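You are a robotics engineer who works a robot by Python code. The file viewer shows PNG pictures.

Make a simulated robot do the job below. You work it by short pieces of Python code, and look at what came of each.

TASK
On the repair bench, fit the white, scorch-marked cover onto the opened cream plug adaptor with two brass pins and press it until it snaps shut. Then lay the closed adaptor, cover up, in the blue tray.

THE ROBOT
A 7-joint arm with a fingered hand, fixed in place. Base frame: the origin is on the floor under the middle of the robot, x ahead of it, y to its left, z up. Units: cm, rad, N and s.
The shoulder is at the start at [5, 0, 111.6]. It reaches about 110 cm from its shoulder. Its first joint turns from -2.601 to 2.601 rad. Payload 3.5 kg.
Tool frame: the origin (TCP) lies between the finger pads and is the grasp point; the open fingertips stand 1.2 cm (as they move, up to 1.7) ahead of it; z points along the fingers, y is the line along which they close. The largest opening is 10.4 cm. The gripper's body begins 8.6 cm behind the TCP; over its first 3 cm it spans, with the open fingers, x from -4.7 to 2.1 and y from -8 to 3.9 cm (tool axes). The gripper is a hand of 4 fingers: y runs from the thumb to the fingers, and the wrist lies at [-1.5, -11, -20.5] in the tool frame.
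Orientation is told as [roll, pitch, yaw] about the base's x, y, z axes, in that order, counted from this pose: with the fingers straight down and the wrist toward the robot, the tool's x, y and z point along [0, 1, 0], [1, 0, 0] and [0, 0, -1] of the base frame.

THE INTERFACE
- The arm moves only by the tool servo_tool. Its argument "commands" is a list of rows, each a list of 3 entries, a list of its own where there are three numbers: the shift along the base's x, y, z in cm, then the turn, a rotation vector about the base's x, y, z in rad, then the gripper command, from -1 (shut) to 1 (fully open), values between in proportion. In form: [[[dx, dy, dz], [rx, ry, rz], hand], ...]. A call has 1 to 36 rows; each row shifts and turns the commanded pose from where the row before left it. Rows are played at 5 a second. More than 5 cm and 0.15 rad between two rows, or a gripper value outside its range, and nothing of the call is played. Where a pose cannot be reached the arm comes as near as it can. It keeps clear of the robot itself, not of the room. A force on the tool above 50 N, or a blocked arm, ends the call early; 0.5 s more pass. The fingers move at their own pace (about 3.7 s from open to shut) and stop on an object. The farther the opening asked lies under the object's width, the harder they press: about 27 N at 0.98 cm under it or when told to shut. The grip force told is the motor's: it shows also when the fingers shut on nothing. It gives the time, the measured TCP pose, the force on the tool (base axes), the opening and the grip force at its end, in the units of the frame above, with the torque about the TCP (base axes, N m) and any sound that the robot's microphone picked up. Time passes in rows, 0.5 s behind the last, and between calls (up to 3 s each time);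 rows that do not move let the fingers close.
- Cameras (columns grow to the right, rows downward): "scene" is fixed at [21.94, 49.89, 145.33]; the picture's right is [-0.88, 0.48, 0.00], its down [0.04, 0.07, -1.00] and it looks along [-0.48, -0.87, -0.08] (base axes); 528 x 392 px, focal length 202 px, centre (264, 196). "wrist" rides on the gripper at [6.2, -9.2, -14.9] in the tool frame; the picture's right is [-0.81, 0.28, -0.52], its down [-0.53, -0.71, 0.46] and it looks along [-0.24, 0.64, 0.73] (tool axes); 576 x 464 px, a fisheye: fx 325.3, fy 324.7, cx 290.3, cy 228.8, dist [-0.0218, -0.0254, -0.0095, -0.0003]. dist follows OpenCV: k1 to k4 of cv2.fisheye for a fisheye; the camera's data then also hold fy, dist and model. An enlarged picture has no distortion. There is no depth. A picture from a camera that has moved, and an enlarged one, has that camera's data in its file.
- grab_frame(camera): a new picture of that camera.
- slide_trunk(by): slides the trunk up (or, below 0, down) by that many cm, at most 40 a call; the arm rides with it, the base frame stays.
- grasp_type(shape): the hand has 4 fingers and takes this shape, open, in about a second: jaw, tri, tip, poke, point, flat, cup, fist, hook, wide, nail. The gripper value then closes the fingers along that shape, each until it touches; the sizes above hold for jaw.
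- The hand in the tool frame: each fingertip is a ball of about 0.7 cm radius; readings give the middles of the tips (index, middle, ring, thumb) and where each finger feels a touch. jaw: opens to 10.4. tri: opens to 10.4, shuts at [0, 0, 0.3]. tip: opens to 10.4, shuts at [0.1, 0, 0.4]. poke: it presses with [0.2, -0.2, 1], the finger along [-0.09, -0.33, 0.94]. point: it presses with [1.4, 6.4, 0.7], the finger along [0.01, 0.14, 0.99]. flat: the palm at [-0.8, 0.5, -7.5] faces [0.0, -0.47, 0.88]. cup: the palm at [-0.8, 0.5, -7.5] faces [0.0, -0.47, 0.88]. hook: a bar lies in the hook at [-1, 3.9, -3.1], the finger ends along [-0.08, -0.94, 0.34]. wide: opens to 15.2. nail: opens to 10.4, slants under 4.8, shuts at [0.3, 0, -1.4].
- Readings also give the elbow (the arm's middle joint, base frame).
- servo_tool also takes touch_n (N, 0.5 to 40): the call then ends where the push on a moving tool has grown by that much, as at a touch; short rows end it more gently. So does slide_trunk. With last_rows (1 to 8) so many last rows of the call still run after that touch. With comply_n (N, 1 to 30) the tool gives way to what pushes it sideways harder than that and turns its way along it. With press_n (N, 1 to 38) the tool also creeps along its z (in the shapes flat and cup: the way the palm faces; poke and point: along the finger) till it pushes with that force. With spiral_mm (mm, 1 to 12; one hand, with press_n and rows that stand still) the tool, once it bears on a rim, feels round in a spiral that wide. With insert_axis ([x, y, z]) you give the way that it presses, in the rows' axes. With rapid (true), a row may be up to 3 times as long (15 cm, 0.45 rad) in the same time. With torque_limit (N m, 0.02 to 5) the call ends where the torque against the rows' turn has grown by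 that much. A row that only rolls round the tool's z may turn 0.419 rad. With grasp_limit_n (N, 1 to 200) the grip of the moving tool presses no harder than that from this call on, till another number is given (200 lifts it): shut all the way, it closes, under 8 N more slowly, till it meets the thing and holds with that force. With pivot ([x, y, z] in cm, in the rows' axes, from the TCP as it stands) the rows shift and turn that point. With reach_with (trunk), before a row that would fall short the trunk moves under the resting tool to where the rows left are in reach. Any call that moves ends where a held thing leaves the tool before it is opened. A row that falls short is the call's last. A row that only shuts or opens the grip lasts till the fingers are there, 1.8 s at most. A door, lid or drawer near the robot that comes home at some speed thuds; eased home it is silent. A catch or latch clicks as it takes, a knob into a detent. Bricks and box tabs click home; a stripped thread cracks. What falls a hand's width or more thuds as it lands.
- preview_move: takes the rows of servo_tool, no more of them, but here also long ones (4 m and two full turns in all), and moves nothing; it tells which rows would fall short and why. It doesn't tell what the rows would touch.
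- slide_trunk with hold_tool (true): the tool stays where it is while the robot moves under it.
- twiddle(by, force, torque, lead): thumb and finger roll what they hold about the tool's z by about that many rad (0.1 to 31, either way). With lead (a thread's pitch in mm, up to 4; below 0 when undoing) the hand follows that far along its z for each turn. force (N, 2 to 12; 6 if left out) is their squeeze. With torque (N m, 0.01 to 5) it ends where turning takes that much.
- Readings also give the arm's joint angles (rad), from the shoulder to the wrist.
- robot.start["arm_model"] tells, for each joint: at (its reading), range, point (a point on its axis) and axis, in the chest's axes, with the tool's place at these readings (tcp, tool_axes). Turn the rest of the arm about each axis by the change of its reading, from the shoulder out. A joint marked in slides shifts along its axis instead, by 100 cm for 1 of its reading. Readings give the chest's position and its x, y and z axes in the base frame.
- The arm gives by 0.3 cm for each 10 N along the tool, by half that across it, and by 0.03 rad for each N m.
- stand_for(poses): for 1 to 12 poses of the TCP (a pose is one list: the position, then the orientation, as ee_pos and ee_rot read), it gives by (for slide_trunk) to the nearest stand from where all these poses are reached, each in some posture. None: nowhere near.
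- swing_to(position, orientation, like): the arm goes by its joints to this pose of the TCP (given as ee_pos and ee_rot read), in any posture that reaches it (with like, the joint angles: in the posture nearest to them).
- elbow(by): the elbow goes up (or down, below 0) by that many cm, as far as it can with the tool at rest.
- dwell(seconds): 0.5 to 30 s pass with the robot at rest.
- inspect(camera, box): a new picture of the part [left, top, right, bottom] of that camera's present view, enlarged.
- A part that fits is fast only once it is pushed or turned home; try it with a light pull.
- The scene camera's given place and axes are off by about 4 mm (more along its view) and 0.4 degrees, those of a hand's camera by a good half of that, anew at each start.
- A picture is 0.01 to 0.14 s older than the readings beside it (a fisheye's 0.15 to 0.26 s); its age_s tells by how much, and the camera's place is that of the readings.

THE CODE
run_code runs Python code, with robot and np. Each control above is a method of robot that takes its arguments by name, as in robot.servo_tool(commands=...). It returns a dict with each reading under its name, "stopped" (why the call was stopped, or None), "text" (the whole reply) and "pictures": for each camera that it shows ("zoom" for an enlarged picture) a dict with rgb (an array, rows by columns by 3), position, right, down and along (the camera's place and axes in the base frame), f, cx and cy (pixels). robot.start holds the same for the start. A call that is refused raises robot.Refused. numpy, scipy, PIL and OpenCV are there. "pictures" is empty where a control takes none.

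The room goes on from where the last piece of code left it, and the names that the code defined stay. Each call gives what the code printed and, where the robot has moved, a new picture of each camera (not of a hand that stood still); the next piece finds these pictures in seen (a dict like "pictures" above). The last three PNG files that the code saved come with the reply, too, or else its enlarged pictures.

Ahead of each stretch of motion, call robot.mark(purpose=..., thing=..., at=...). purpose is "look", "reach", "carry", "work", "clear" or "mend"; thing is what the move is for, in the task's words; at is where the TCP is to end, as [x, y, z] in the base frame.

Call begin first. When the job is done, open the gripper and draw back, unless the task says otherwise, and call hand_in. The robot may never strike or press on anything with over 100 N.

Request:
begin()

```text
The code runs in /workdir/runs/start0.
t: 0.0
ee_pos: [12.48, -50.78, 96.83]
ee_rot: [0.0, -0.003, -0.001]
ft_force: [0.1, 0.0, -0.2]
wrist_torque: [0.01, 0.01, -0.01]
grip_width: 10.39
finger_force: 0.0
shape: jaw
fingertips: [[0.55, 5.77, 0.31], [-1.09, 5.92, 0.4], [-2.83, 5.94, -0.02], [-0.02, -5.89, 0.18]]
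joint angles: [1.635, 1.682, 0.061, 0.066, 0.651, -1.7, -1.555]
elbow: [2.28, -42.32, 116.68]
trunk travel left (down, up): [-60.1, 10.9]
chest position: [-0.09, -0.01, 111.52]
chest axes: [[1.0, 0.0, 0.0011], [0.0, 1.0, 0.0004], [-0.0011, -0.0004, 1.0]]
at 0 s; pictures: scene, wrist
```

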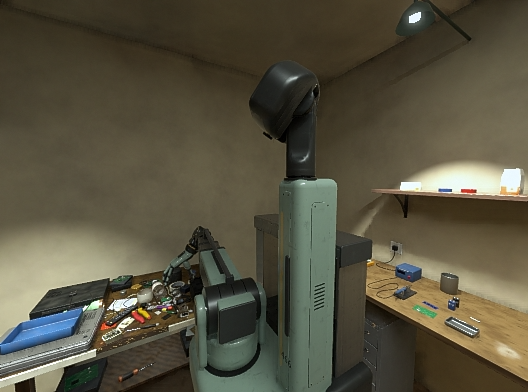

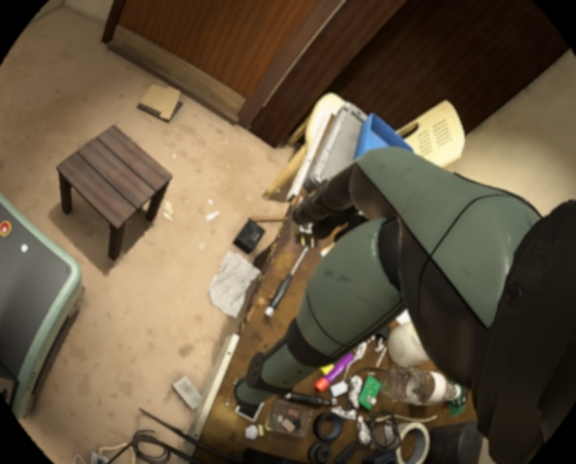

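```python
print(robot.start.keys())
for k,v in robot.start['pictures'].items():
    print(k,{a:b for a,b in v.items() if a!='rgb'})
print(robot.start['arm_model'])
from PIL import Image
def sv(p,n): Image.fromarray(p['rgb']).save(n)
z1=robot.inspect(camera='scene',box=[0,250,200,392])['pictures']['zoom']; sv(z1,'z1.png')
z2=robot.inspect(camera='scene',box=[95,265,200,345])['pictures']['zoom']; sv(z2,'z2.png')
print({a:b for a,b in z2.items() if a!='rgb'}, z2['rgb'].shape)
```

```text
dict_keys(['stopped', 'text', 't', 'ee_pos', 'ee_rot', 'ft_force', 'wrist_torque', 'grip_width', 'finger_force', 'shape', 'fingertips', 'joint angles', 'elbow', 'trunk travel left (down, up)', 'chest position', 'chest axes', 'pictures', 'arm_model'])
scene {'position': array([ 21.94,  49.89, 145.33]), 'right': array([-0.8753,  0.4836,  0.    ]), 'down': array([ 0.0392,  0.071 , -0.9967]), 'along': array([-0.482 , -0.8724, -0.0811]), 'f': 201.6, 'cx': 264.0, 'cy': 196.0, 'age_s': 0.099}
wrist {'position': array([  3.41, -44.63, 111.74]), 'right': array([ 0.2738, -0.8104,  0.5179]), 'down': array([-0.714 , -0.5321, -0.4551]), 'along': array([ 0.6443, -0.2452, -0.7244]), 'f': 325.3, 'cx': 290.3, 'cy': 228.8, 'fy': 324.7, 'dist': array([-0.0218, -0.0254, -0.0095, -0.0003]), 'model': 'fisheye', 'age_s': 0.188}
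{'at': [1.63625, 1.68285, 0.06091, 0.06562, 0.65048, -1.6996, -1.55509], 'range': [[-2.56563, 2.56563], [0.66323, 2.40855], [0.0, 0.24435], [0.0, 0.24435], [-2.86234, 2.86234], [-2.00713, 2.00713], [-3.00197, 3.00197]], 'point': [[5.11, 0.04, -12.94], [5.12, 0.04, 0.06], [2.91, -33.76, 3.89], [2.36, -42.24, 4.85], [2.36, -42.24, 4.85], [1.71, -52.16, 5.97], [5.62, -52.16, 0.77]], 'axis': [[-0.0011, -0.0004, -1.0], [-0.9979, 0.0653, 0.0011], [-0.0648, -0.9916, 0.1123], [-0.0648, -0.9916, 0.1123], [-0.0648, -0.9916, 0.1123], [-0.7992, -0.0158, -0.6008], [0.6009, -0.0002, -0.7993]], 'slides': [False, False, True, True, False, False, False], 'tcp': [12.73, -50.66, -14.57], 'tool_axes': [[0.0, 1.0, -0.0003], [1.0, 0.0, -0.0011], [-0.0011, -0.0003, -1.0]]}
{'position': array([ 21.94,  49.89, 145.33]), 'right': array([-0.8753,  0.4836,  0.    ]), 'down': array([ 0.0392,  0.071 , -0.9967]), 'along': array([-0.482 , -0.8724, -0.0811]), 'f': 988.0, 'cx': 834.9, 'cy': -338.1, 'age_s': 0.099} (392, 528, 3)
at 0 s; pictures: z1.png, z2.png
```

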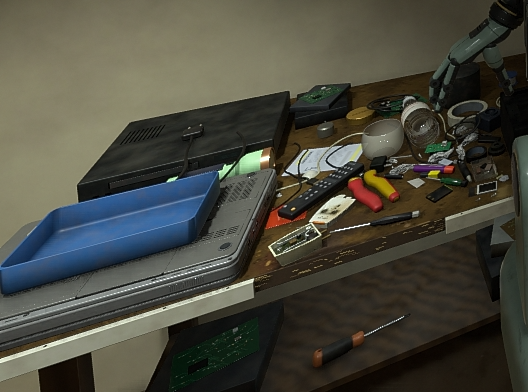

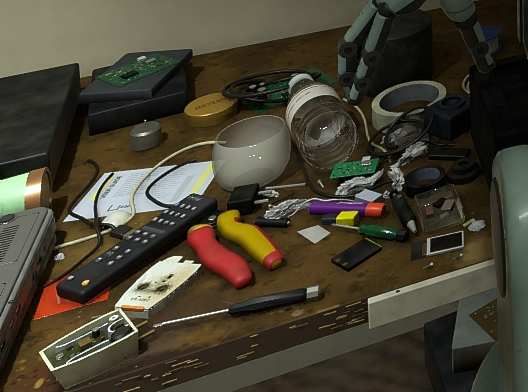

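```python
z3=robot.inspect(camera='scene',box=[97,311,141,344])['pictures']['zoom']; sv(z3,'z1.png')
z4=robot.inspect(camera='wrist',box=[240,150,400,290])['pictures']['zoom']; sv(z4,'z2.png')
z5=robot.inspect(camera='scene',box=[0,295,110,377])['pictures']['zoom']; sv(z5,'z3.png')
Image.fromarray(z3['rgb']).resize((1056,784),Image.LANCZOS).save('z1.png')
for z in (z3,z4,z5): print({a:b for a,b in z.items() if a!='rgb'}, z['rgb'].shape)
```

```text
{'position': array([ 21.94,  49.89, 145.33]), 'right': array([-0.8753,  0.4836,  0.    ]), 'down': array([ 0.0392,  0.071 , -0.9967]), 'along': array([-0.482 , -0.8724, -0.0811]), 'f': 2395.2, 'cx': 1986.4, 'cy': -1366.1, 'age_s': 0.099} (392, 528, 3)
{'position': array([  3.41, -44.63, 111.74]), 'right': array([ 0.2738, -0.8104,  0.5179]), 'down': array([-0.714 , -0.5321, -0.4551]), 'along': array([ 0.6443, -0.2452, -0.7244]), 'f': 1108.6, 'cx': 176.6, 'cy': 321.0, 'age_s': 0.188} (576, 576, 3)
{'position': array([ 21.94,  49.89, 145.33]), 'right': array([-0.8753,  0.4836,  0.    ]), 'down': array([ 0.0392,  0.071 , -0.9967]), 'along': array([-0.482 , -0.8724, -0.0811]), 'f': 963.9, 'cx': 1262.0, 'cy': -473.3, 'age_s': 0.099} (392, 528, 3)
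at 0 s; pictures: z2.png, z3.png, z1.png
```

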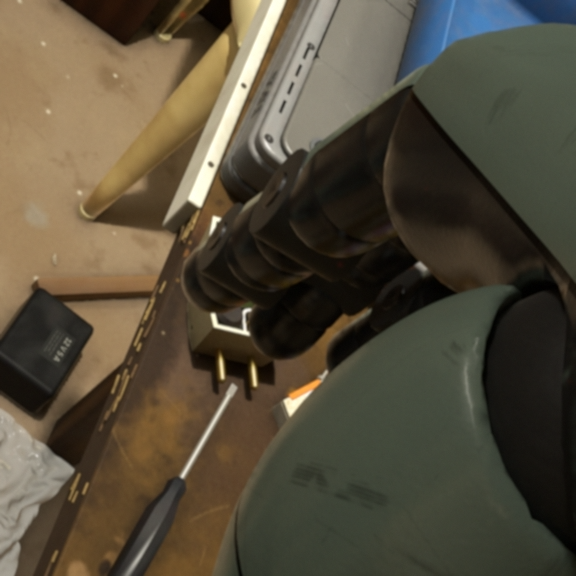

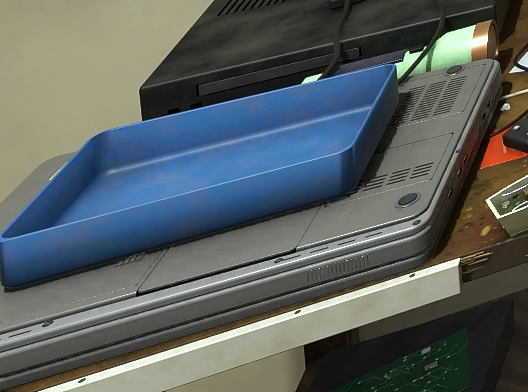

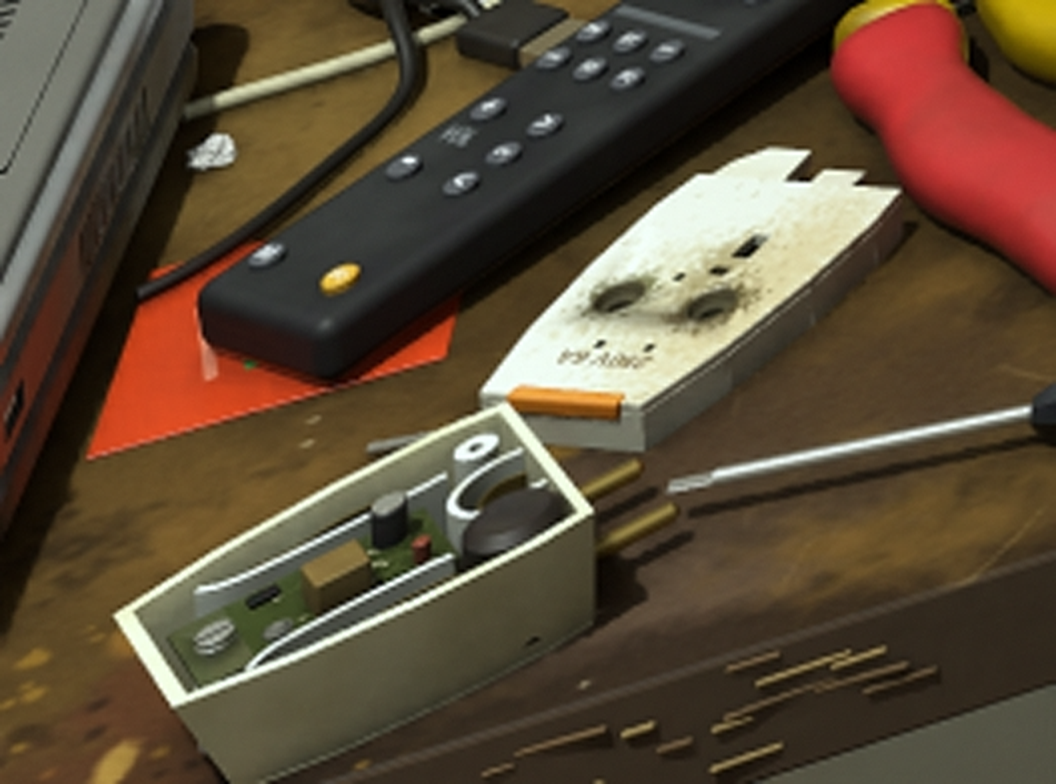

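```python
import cv2
def ray(p,u,v):
    if p.get('model')=='fisheye':
        K=np.array([[p['f'],0,p['cx']],[0,p['fy'],p['cy']],[0,0,1.]])
        x,y=cv2.fisheye.undistortPoints(np.array([[[u,v]]],float),K,np.array(p['dist'],float))[0,0]
    else:
        x=(u-p['cx'])/p['f']; y=(v-p['cy'])/p['f']
    d=p['right']*x+p['down']*y+p['along']
    return np.array(p['position'],float), d/np.linalg.norm(d)
def tri(*obs):
    A=np.zeros((3,3));b=np.zeros(3);R=[ray(*o) for o in obs]
    for o,d in R:
        M=np.eye(3)-np.outer(d,d);A+=M;b+=M@o
    X=np.linalg.solve(A,b)
    return X.round(2),[round(float(np.linalg.norm(np.cross(X-o,d))),2) for o,d in R]
def onz(p,u,v,z):
    o,d=ray(p,u,v); return o+d*(z-o[2])/d[2]
def proj(p,X):
    X=np.atleast_2d(np.array(X,float))-p['position']
    c=np.stack([X@p['right'],X@p['down'],X@p['along']],1)
    if p.get('model')=='fisheye':
        r=np.hypot(c[:,0],c[:,1])+1e-12; th=np.arctan2(r,c[:,2]);k=p['dist']
        td=th*(1+k[0]*th**2+k[1]*th**4+k[2]*th**6+k[3]*th**8)
        return np.stack([p['f']*td*c[:,0]/r+p['cx'],p['fy']*td*c[:,1]/r+p['cy']],1)
    return np.stack([p['f']*c[:,0]/c[:,2]+p['cx'],p['f']*c[:,1]/c[:,2]+p['cy']],1)
print(tri((z3,335,243.5),(z4,233,386)))
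print(tri((z3,320,233),(z4,254,386)))
print(tri((z3,338,256),(z4,221,379)))
print(tri((z3,296,256.5),(z4,214,326)))
print(tri((z3,297,312),(z4,191,350)))
za=robot.inspect(camera='scene',box=[100,325,126,345])['pictures']['zoom']
zb=robot.inspect(camera='scene',box=[114,315,138,333])['pictures']['zoom']
Image.fromarray(za['rgb']).resize((1056,784),Image.LANCZOS).save('z1.png')
Image.fromarray(zb['rgb']).resize((1056,784),Image.LANCZOS).save('z2.png')
```

```text
(array([ 36.19, -61.52,  73.14]), [0.04, 0.04])
(array([ 36.82, -62.52,  73.17]), [0.1, 0.1])
(array([ 36.06, -60.76,  73.13]), [0.12, 0.12])
(array([ 37.14, -58.88,  74.84]), [0.09, 0.09])
(array([ 37.24, -59.12,  72.4 ]), [0.08, 0.08])
at 0 s; pictures: z1.png, z2.png
```

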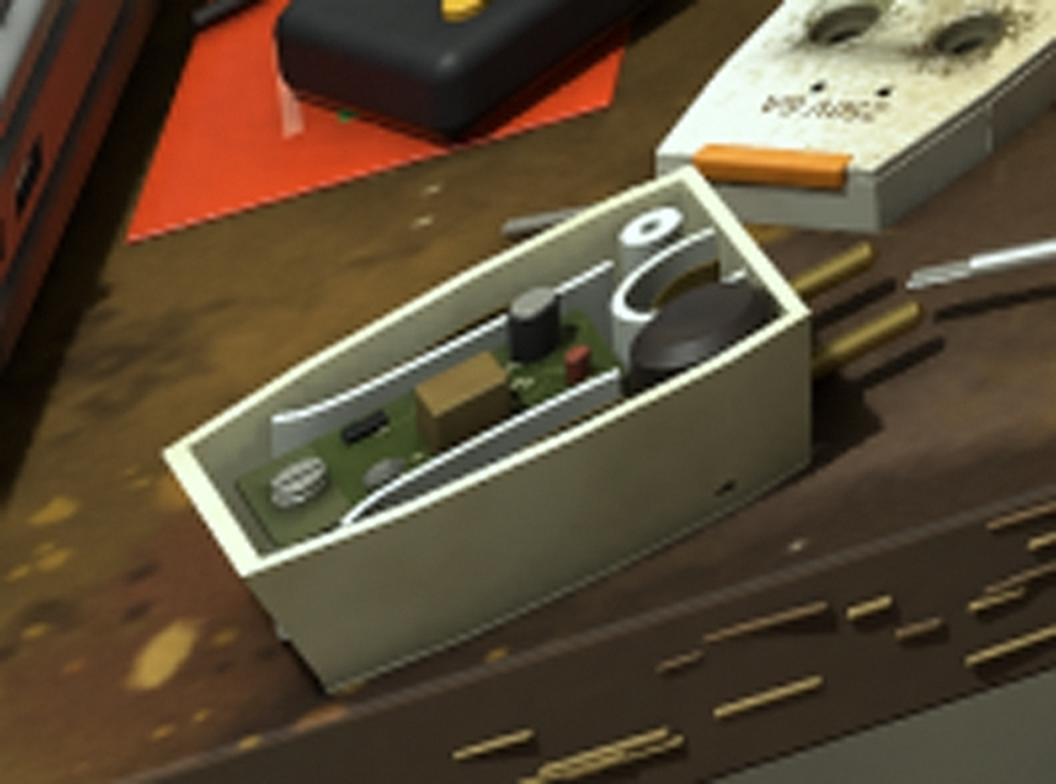

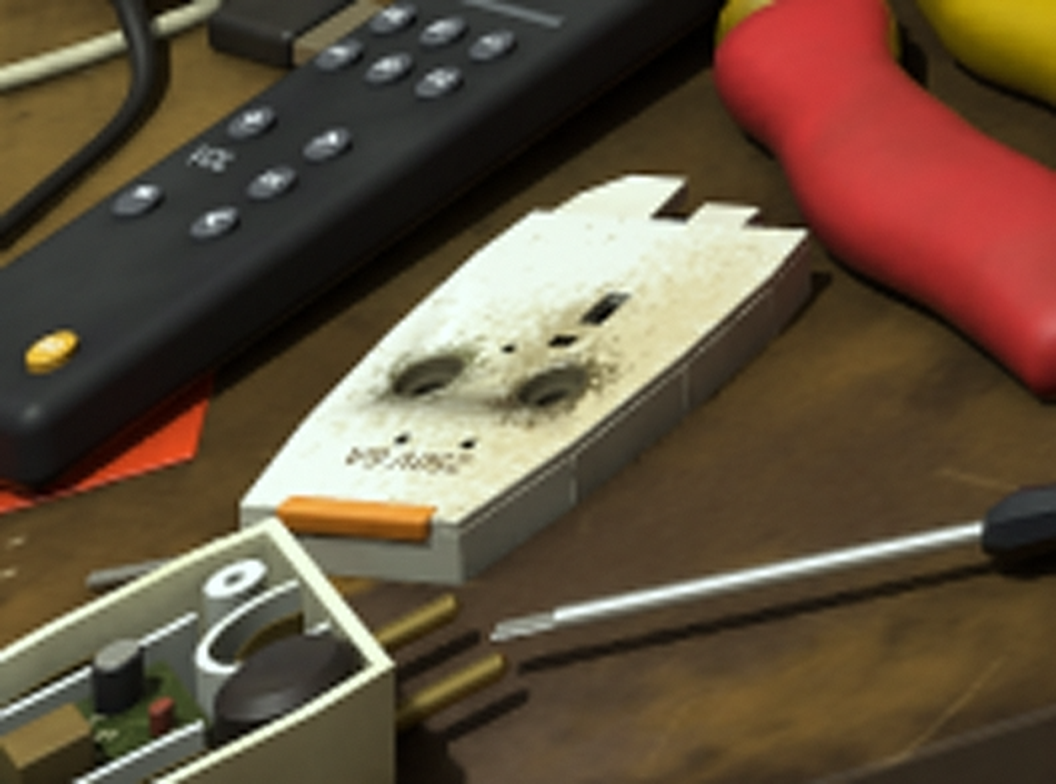

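```python
def ortho(p,z,x0,x1,y0,y1,s=50,grid=True):
    # picture: right=+x, up=+y
    xs=np.arange(x0,x1,1/s); ys=np.arange(y1,y0,-1/s)
    X,Y=np.meshgrid(xs,ys)
    uv=proj(p,np.stack([X.ravel(),Y.ravel(),np.full(X.size,z)],1)).astype(np.float32)
    im=cv2.remap(p['rgb'],uv[:,0].reshape(X.shape),uv[:,1].reshape(X.shape),cv2.INTER_CUBIC)
    if grid:
        st=1 if s>=40 else (2 if s>=20 else 5)
        ov=im.copy()
        for x in range(int(np.ceil(x0)),int(x1)+1):
            if x%st==0:
                cv2.line(ov,(int((x-x0)*s),0),(int((x-x0)*s),im.shape[0]),(0,255,255),1)
        for y in range(int(np.ceil(y0)),int(y1)+1):
            if y%st==0:
                cv2.line(ov,(0,int((y1-y)*s)),(im.shape[1],int((y1-y)*s)),(0,255,255),1)
        im=cv2.addWeighted(im,.8,ov,.2,0)
        for x in range(int(np.ceil(x0)),int(x1)+1):
            if x%st==0: cv2.putText(im,str(x),(int((x-x0)*s)+2,12),0,.4,(255,255,0),1)
        for y in range(int(np.ceil(y0)),int(y1)+1):
            if y%st==0: cv2.putText(im,str(y),(2,int((y1-y)*s)-2),0,.4,(255,255,0),1)
    return im
for n,(u,v) in dict(a=(165,455),b=(248,576),c=(811,312),d=(691,165)).items(): print(n,onz(za,u/2,v/2,74.85).round(2))
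print('bottom',onz(za,809/2,465/2,72.35).round(2),onz(za,329/2,692/2,72.35).round(2))
for n,(u,v) in dict(a=(240,505),b=(459,522),c=(809,231),d=(686,177),e=(625,175)).items(): print(n,onz(zb,u/2,v/2,73.3).round(2))
print('bottom',onz(zb,463/2,585/2,72.35).round(2))
Image.fromarray(ortho(z3,74.85,33,49,-66,-54,60)).save('z1.png')
Image.fromarray(ortho(z3,73.3,27,43,-74,-60,60)).save('z2.png')
Image.fromarray(ortho(z1,73.3,0,70,-95,-45,14)).save('z3.png')
```

```text
a [ 44.6  -59.93  74.85]
b [ 43.14 -56.68  74.85]
c [ 37.01 -58.77  74.85]
d [ 38.96 -63.15  74.85]
bottom [ 37.19 -59.07  72.35] [ 42.49 -57.38  72.35]
a [ 39.84 -66.21  73.3 ]
b [ 36.87 -64.16  73.3 ]
c [ 32.69 -69.19  73.3 ]
d [ 34.56 -71.69  73.3 ]
e [ 35.44 -72.23  73.3 ]
bottom [ 36.85 -64.06  72.35]
at 0 s; pictures: z1.png, z2.png, z3.png
```

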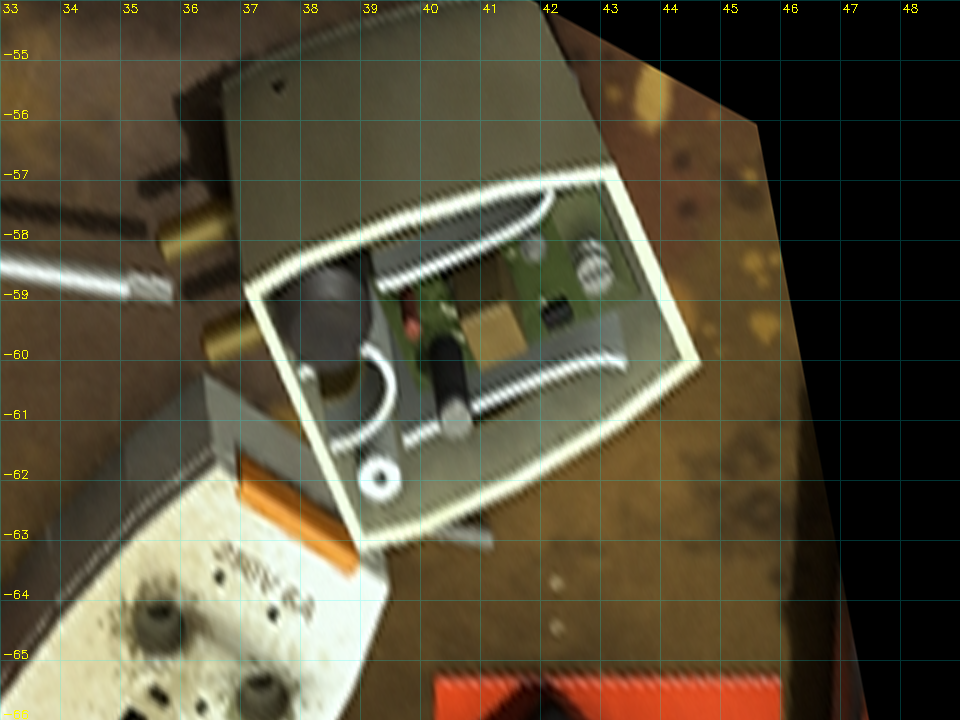

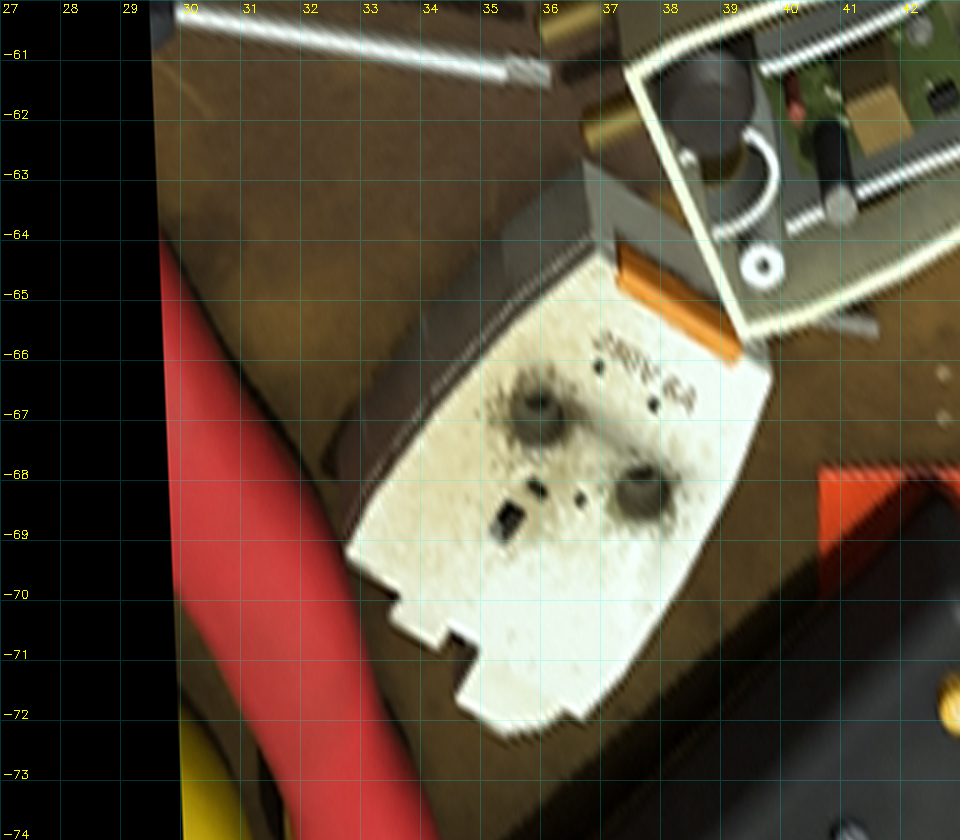

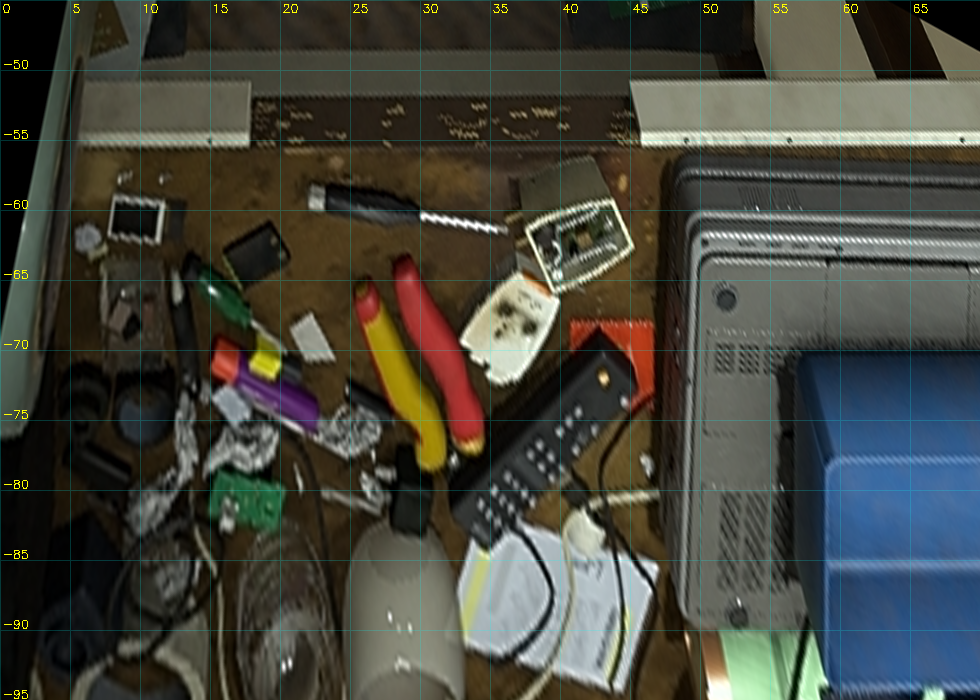

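```python
from scipy.spatial.transform import Rotation as Rot
R0=np.array([[0,1,0],[1,0,0],[0,0,-1.]]).T
st=dict(robot.start)
def Rm(rpy): return Rot.from_euler('xyz',rpy).as_matrix()
def Rt(r): return Rm(r['ee_rot'])@R0
cmd={'p':np.array(st['ee_pos'],float),'R':Rm(st['ee_rot']),'g':1.0}
def rows_to(p,rpy,g=None,step=3.0,astep=0.1,frm=None,n=None,ease=True):
    f=frm or cmd
    d=np.array(p,float)-f['p']; rv=Rot.from_matrix(Rm(rpy)@f['R'].T).as_rotvec()
    if g is None: g=f['g']
    if n is None: n=max(1,int(np.ceil(max(np.linalg.norm(d)/step,np.linalg.norm(rv)/astep))))
    s=np.linspace(0,1,n+1)
    if ease and n>3: s=0.4*s+0.6*(1-np.cos(np.pi*s))/2
    return [[(d*(s[i+1]-s[i])).tolist(),(rv*(s[i+1]-s[i])).tolist(),float(f['g']+(g-f['g'])*s[i+1])] for i in range(n)]
print(robot.stand_for(poses=[[36.3,-68.2,74,0,0,-0.593],[40.7,-59.7,76.5,0,0,-1.147],[66,-78,82,0,0,-1.0]])['text'])
r=rows_to([36.3,-68.2,84],[0,0,-0.593],0.25)+[[[0,0,-10],[0,0,0],0.25],[[0,0,5],[0,0,0],0.25],[[4.4,8.5,0],[0,0,-0.554],0.25],[[0,0,-2.5],[0,0,0],0.25],[[0,0,12],[0,0,0],0.25],[[25,-12,0],[0,0,0],0.25]]
print(robot.preview_move(commands=r)['text'])
zt=robot.inspect(camera='wrist',box=[290,80,430,200])['pictures']['zoom']; sv(zt,'z1.png')
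for z in (76,78,80,82): print(z,[onz(z5,u,v,z).round(1) for u,v in [(350,150),(395,64),(100,132),(2,238)]], onz(z5,350,195,z).round(1))
```

```text
by: None
every row is in reach
fingertips at the last pose, as now bent (base frame): [[68.8, -76.7, 88.3], [67.3, -77.4, 88.2], [65.7, -78.2, 88.6], [63.4, -66.2, 88.4]]
76 [array([ 57.4, -72.8,  76. ]), array([ 57.6, -88.2,  76. ]), array([ 80.6, -88.5,  76. ]), array([ 80.6, -73.4,  76. ])] [ 55.5 -65.1  76. ]
78 [array([ 56.4, -69.3,  78. ]), array([ 56.5, -84.2,  78. ]), array([ 78.9, -84.5,  78. ]), array([ 78.9, -69.8,  78. ])] [ 54.5 -61.8  78. ]
80 [array([ 55.4, -65.7,  80. ]), array([ 55.5, -80.2,  80. ]), array([ 77.2, -80.5,  80. ]), array([ 77.2, -66.3,  80. ])] [ 53.5 -58.5  80. ]
82 [array([ 54.4, -62.2,  82. ]), array([ 54.5, -76.2,  82. ]), array([ 75.5, -76.5,  82. ]), array([ 75.5, -62.7,  82. ])] [ 52.6 -55.2  82. ]
at 0 s; pictures: scene, wrist, z1.png
```

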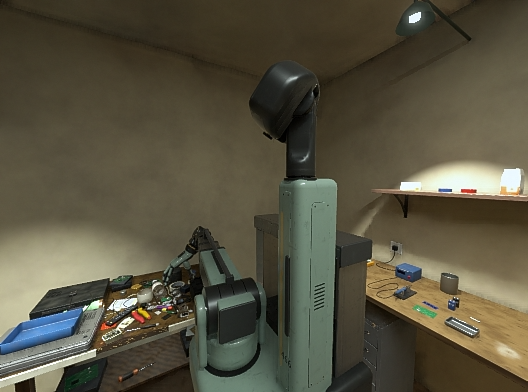

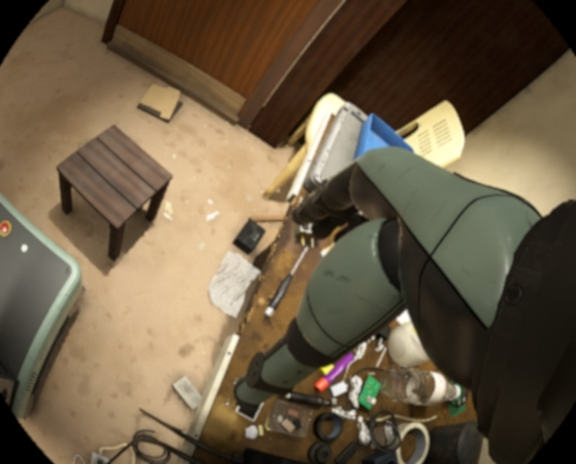

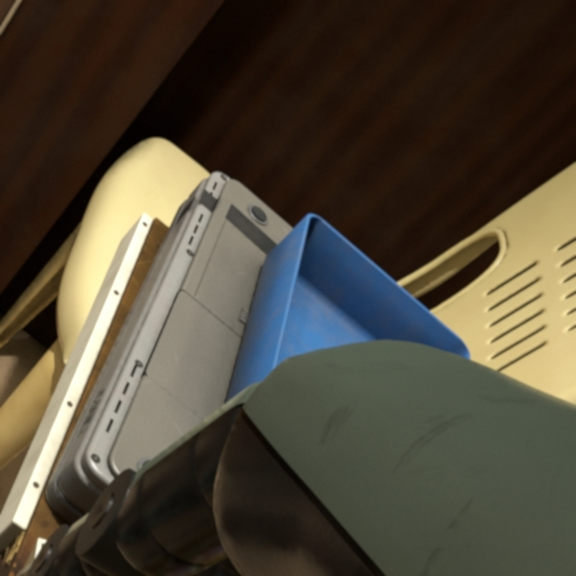

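```python
print(tri((z5,2,238),(zt,311,215)),tri((z5,98,133),(zt,468,355)),tri((z5,5,287),(zt,266,262)))
for P in ([62,-70,79.5,0,0,-1.0],[64,-70,79.5,0,0,-1.147],[65,-70.5,79.5,0,0,-0.9],[61,-70,79.5,0,0,-1.147]):
    print(P,robot.stand_for(poses=[P])['text'])
    print(robot.preview_move(commands=rows_to(P[:3],P[3:],0.25))['text'])
```

```text
(array([ 76.2 , -64.09,  81.38]), [0.13, 0.13]) (array([ 76.76, -79.16,  80.74]), [0.12, 0.12]) (array([ 76.39, -64.21,  77.03]), [0.08, 0.08])
[62, -70, 79.5, 0, 0, -1.0] by: -10.0
every row is in reach
fingertips at the last pose, as now bent (base frame): [[65.8, -74.5, 79.3], [64.4, -75.5, 79.2], [63.0, -76.4, 79.6], [58.9, -65.0, 79.4]]
[64, -70, 79.5, 0, 0, -1.147] by: -10.0
every row is in reach
fingertips at the last pose, as now bent (base frame): [[67.1, -75.0, 79.3], [65.6, -75.8, 79.2], [64.0, -76.5, 79.6], [61.7, -64.6, 79.4]]
[65, -70.5, 79.5, 0, 0, -0.9] by: -10.0
every row is in reach
fingertips at the last pose, as now bent (base frame): [[69.2, -74.6, 79.3], [68.0, -75.7, 79.2], [66.6, -76.8, 79.6], [61.5, -65.8, 79.4]]
[61, -70, 79.5, 0, 0, -1.147] by: -10.0
every row is in reach
fingertips at the last pose, as now bent (base frame): [[64.1, -75.0, 79.3], [62.6, -75.8, 79.2], [61.1, -76.5, 79.6], [58.7, -64.6, 79.4]]
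at 0 s; pictures: scene, wrist
```

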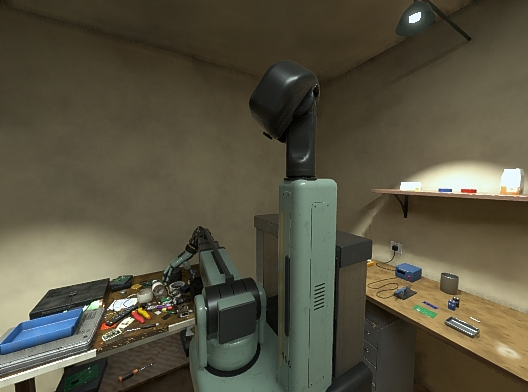

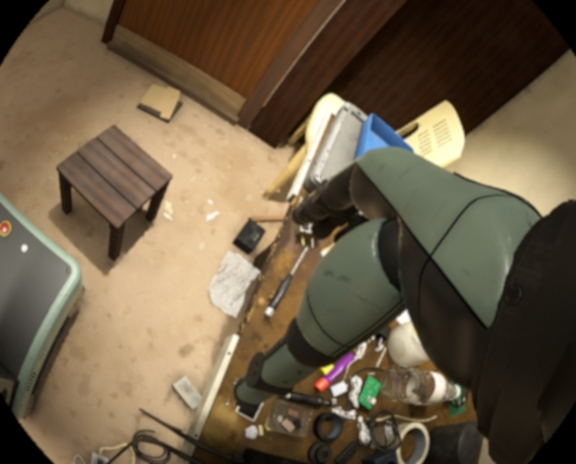

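```python
def show(r):
    print({k:r[k] for k in ('t','ee_pos','ee_rot','ft_force','wrist_torque','grip_width','finger_force','stopped') if k in r})
def go(p,rpy,g=None,step=3.0,astep=0.1,n=None,ease=True,tail=0,**kw):
    global st
    rows=rows_to(p,rpy,g,step,astep,n=n,ease=ease)
    gg=rows[-1][2]
    rows+= [[[0,0,0],[0,0,0],gg]]*tail
    st=robot.servo_tool(commands=rows,**kw)
    if st['stopped'] is None and 'press_n' not in kw:
        cmd.update(p=np.array(p,float),R=Rm(rpy),g=gg)
    else:
        cmd.update(p=np.array(st['ee_pos'],float),R=Rm(st['ee_rot']),g=gg)
    print(st['text']); return st
robot.mark(purpose='reach',thing='white, scorch-marked cover',at=[36.3,-68.2,82])
st=robot.grasp_type(shape='tri'); print(st['fingertips'])
go([36.3,-68.2,82],[0,0,-0.593],0.45)
```

```text
[[0.94, 5.79, 0.26], [-0.89, 5.93, 0.36], [-2.49, -0.72, -5.02], [-0.02, -5.89, 0.18]]
t: 4.7
ee_pos: [36.44, -67.92, 82.06]
ee_rot: [0.002, 0.003, -0.59]
ft_force: [-0.1, -0.3, -0.6]
wrist_torque: [0.02, 0.0, -0.01]
grip_width: 7.6
finger_force: 0.0
shape: tri
fingertips: [[0.75, 4.43, 0.38], [-0.91, 4.48, 0.33], [-2.49, -0.78, -5.56], [0.07, -4.57, 0.35]]
joint angles: [1.241, 1.44, 0.134, 0.138, 0.461, -0.958, -0.826]
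elbow: [23.33, -53.92, 104.03]
joints allow a turn about the tool's z of: [2.967, -1.92]
trunk travel left (down, up): [-60.1, 10.9]
chest position: [-0.06, -0.03, 111.52]
chest axes: [[1.0, 0.0, 0.0008], [0.0, 1.0, 0.0005], [-0.0008, -0.0005, 1.0]]
at 5 s; pictures: scene, wrist
```

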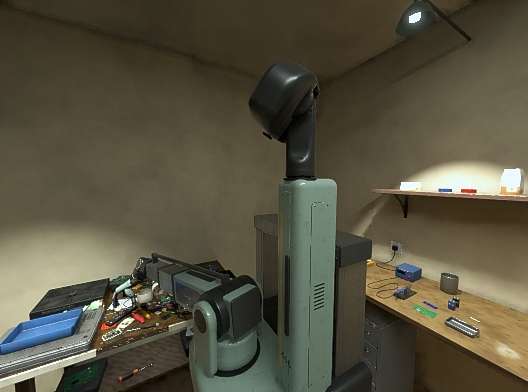

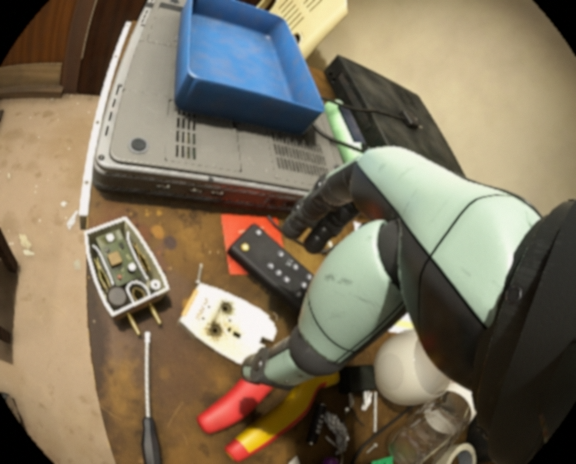

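```python
def zoom(cam,box,name=None,k=2):
    r=robot.inspect(camera=cam,box=box); z=r['pictures']['zoom']
    if name: Image.fromarray(z['rgb']).resize((z['rgb'].shape[1]*k,z['rgb'].shape[0]*k),Image.LANCZOS).save(name)
    z['r']={a:b for a,b in r.items() if a not in('pictures',)}
    return z
w_full=seen['wrist']
wa=zoom('wrist',[65,210,195,340],'z1.png'); wb=zoom('wrist',[170,265,290,385],'z2.png')
s1=zoom('scene',[95,265,165,345],'z3.png')
print(wa['r'], wa['position'], w_full['position'])
```

```text
{'stopped': None, 'text': '2.91 times; it has an f, cx and cy of its own', '2.91 times; it has an f, cx and cy of its own': ''} [ 32.28 -57.79  97.27] [ 32.28 -57.79  97.27]
at 5 s; pictures: z1.png, z2.png, z3.png
```

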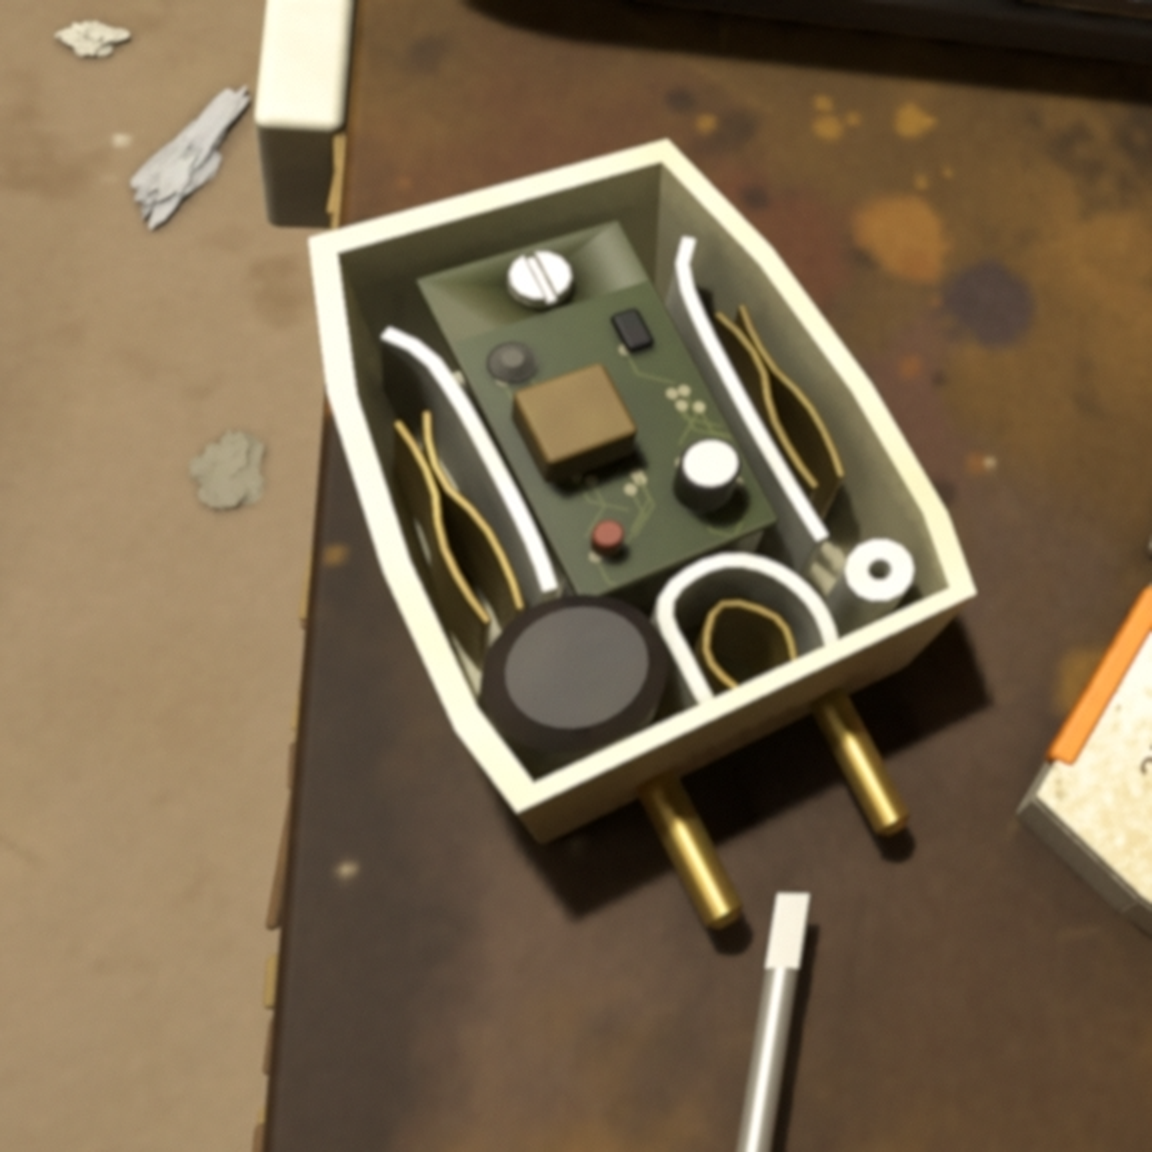

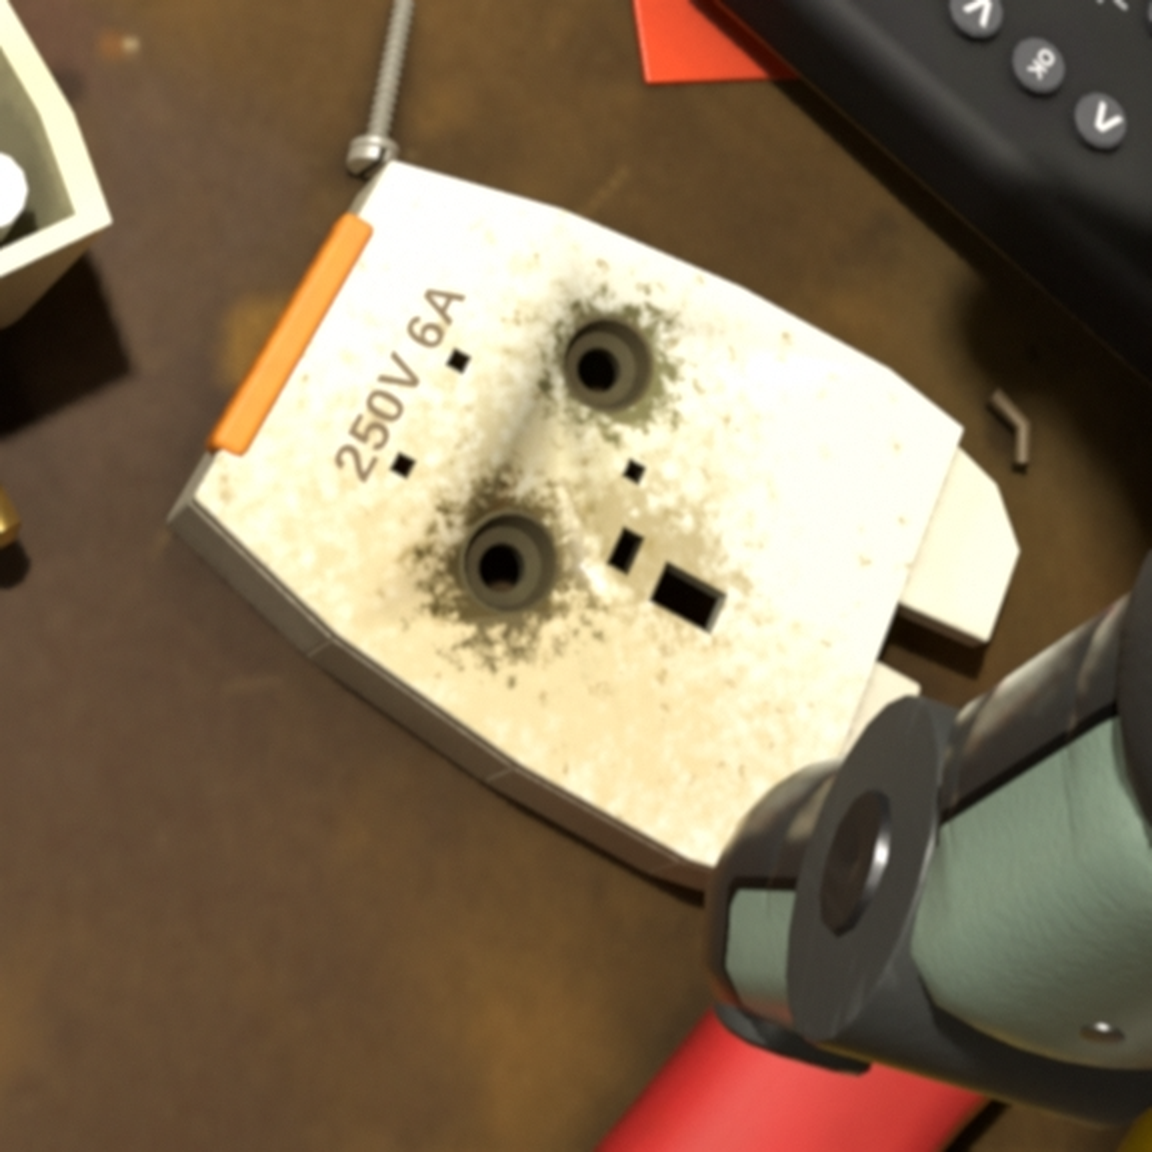

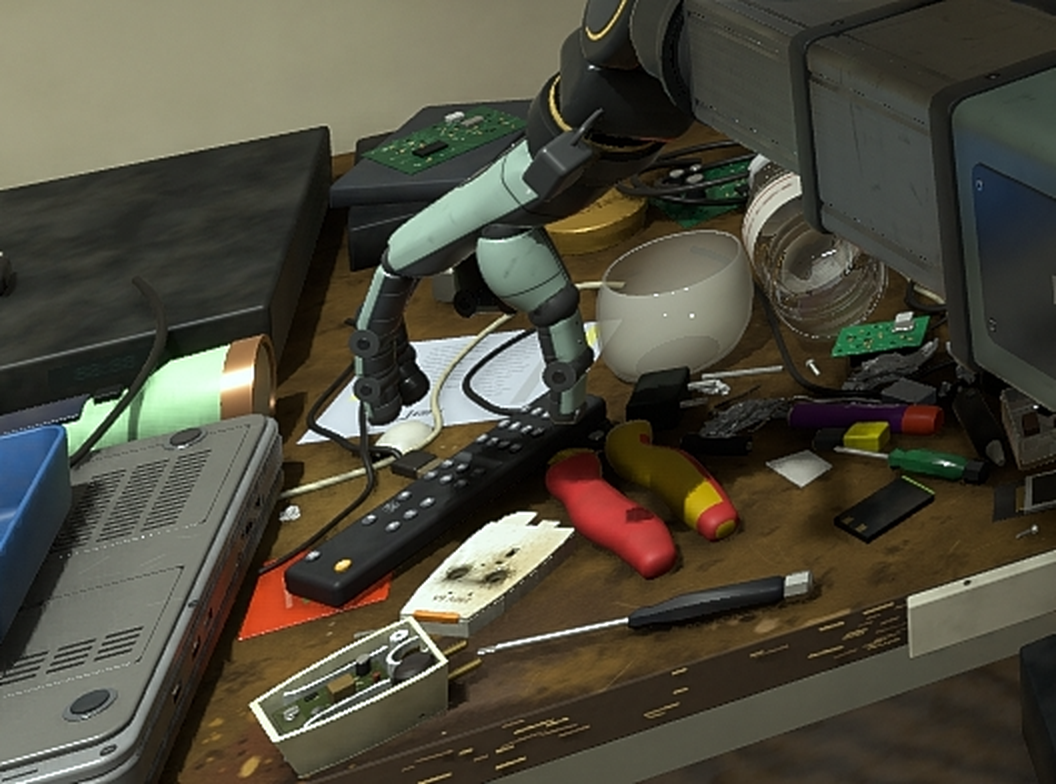

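```python
A_s=dict(a=(163,454),b=(247,577),c=(811,313),d=(691,164))
A_w=dict(a=(668,139),b=(308,239),c=(520,813),d=(976,591))
h=lambda uv:((uv[0]+.5)/2-.5,(uv[1]+.5)/2-.5)
for k in A_s: print('A',k,tri((za,*h(A_s[k])),(wa,*h(A_w[k]))))
print('Abot',tri((za,*h((809,465))),(wa,*h((544,843)))))
print('c w-w',tri((z4,214,326),(wa,*h(A_w['c']))), 'tip',tri((z4,233,385),(wa,*h((793,893)))),tri((z3,335,243.5),(wa,*h((793,893)))))
C_s=dict(a=(240,504),b=(457,521),hole1=(427,378),hole2=(553,387),bot=(463,585),sq1=(402,439),sq2=(467,443),d=(531,212),t=(686,177))
C_w=dict(a=(392,160),b=(192,495),hole1=(609,365),hole2=(510,562),bot=(168,521),sq1=(458,360),sq2=(402,464),d=(963,429),t=(988,641))
for k in C_s: print('C',k,tri((zb,*h(C_s[k])),(wb,*h(C_w[k]))))
Image.fromarray(ortho(wa,74.85,35,47,-66,-54,80)).save('z1.png')
Image.fromarray(ortho(wb,73.3,30.5,42.5,-74,-62,80)).save('z2.png')
Image.fromarray(ortho(w_full,72.4,25,50,-80,-52,40)).save('z3.png')
```

```text
A a (array([ 44.7 , -59.91,  74.94]), [0.09, 0.09])
A b (array([ 43.22, -56.6 ,  74.95]), [0.09, 0.09])
A c (array([ 37.05, -58.67,  74.92]), [0.05, 0.05])
A d (array([ 39.  , -63.06,  74.96]), [0.06, 0.06])
Abot (array([ 37.24, -59.  ,  72.42]), [0.05, 0.05])
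c w-w (array([ 37.01, -58.74,  75.15]), [0.09, 0.09]) tip (array([ 36.23, -61.41,  73.25]), [0.08, 0.08]) (array([ 36.2 , -61.33,  73.22]), [0.06, 0.06])
C a (array([ 39.87, -66.01,  73.47]), [0.06, 0.06])
C b (array([ 36.92, -63.92,  73.5 ]), [0.05, 0.05])
C hole1 (array([ 37.71, -67.94,  73.43]), [0.04, 0.04])
C hole2 (array([ 35.97, -66.71,  73.46]), [0.06, 0.06])
C bot (array([ 36.91, -63.97,  72.43]), [0.07, 0.07])
C sq1 (array([ 37.88, -66.43,  73.5 ]), [0.05, 0.05])
C sq2 (array([ 36.97, -65.78,  73.53]), [0.05, 0.05])
C d (array([ 36.69, -71.72,  73.43]), [0.02, 0.02])
C t (array([ 34.58, -71.56,  73.39]), [0.03, 0.03])
at 5 s; pictures: z1.png, z2.png, z3.png
```

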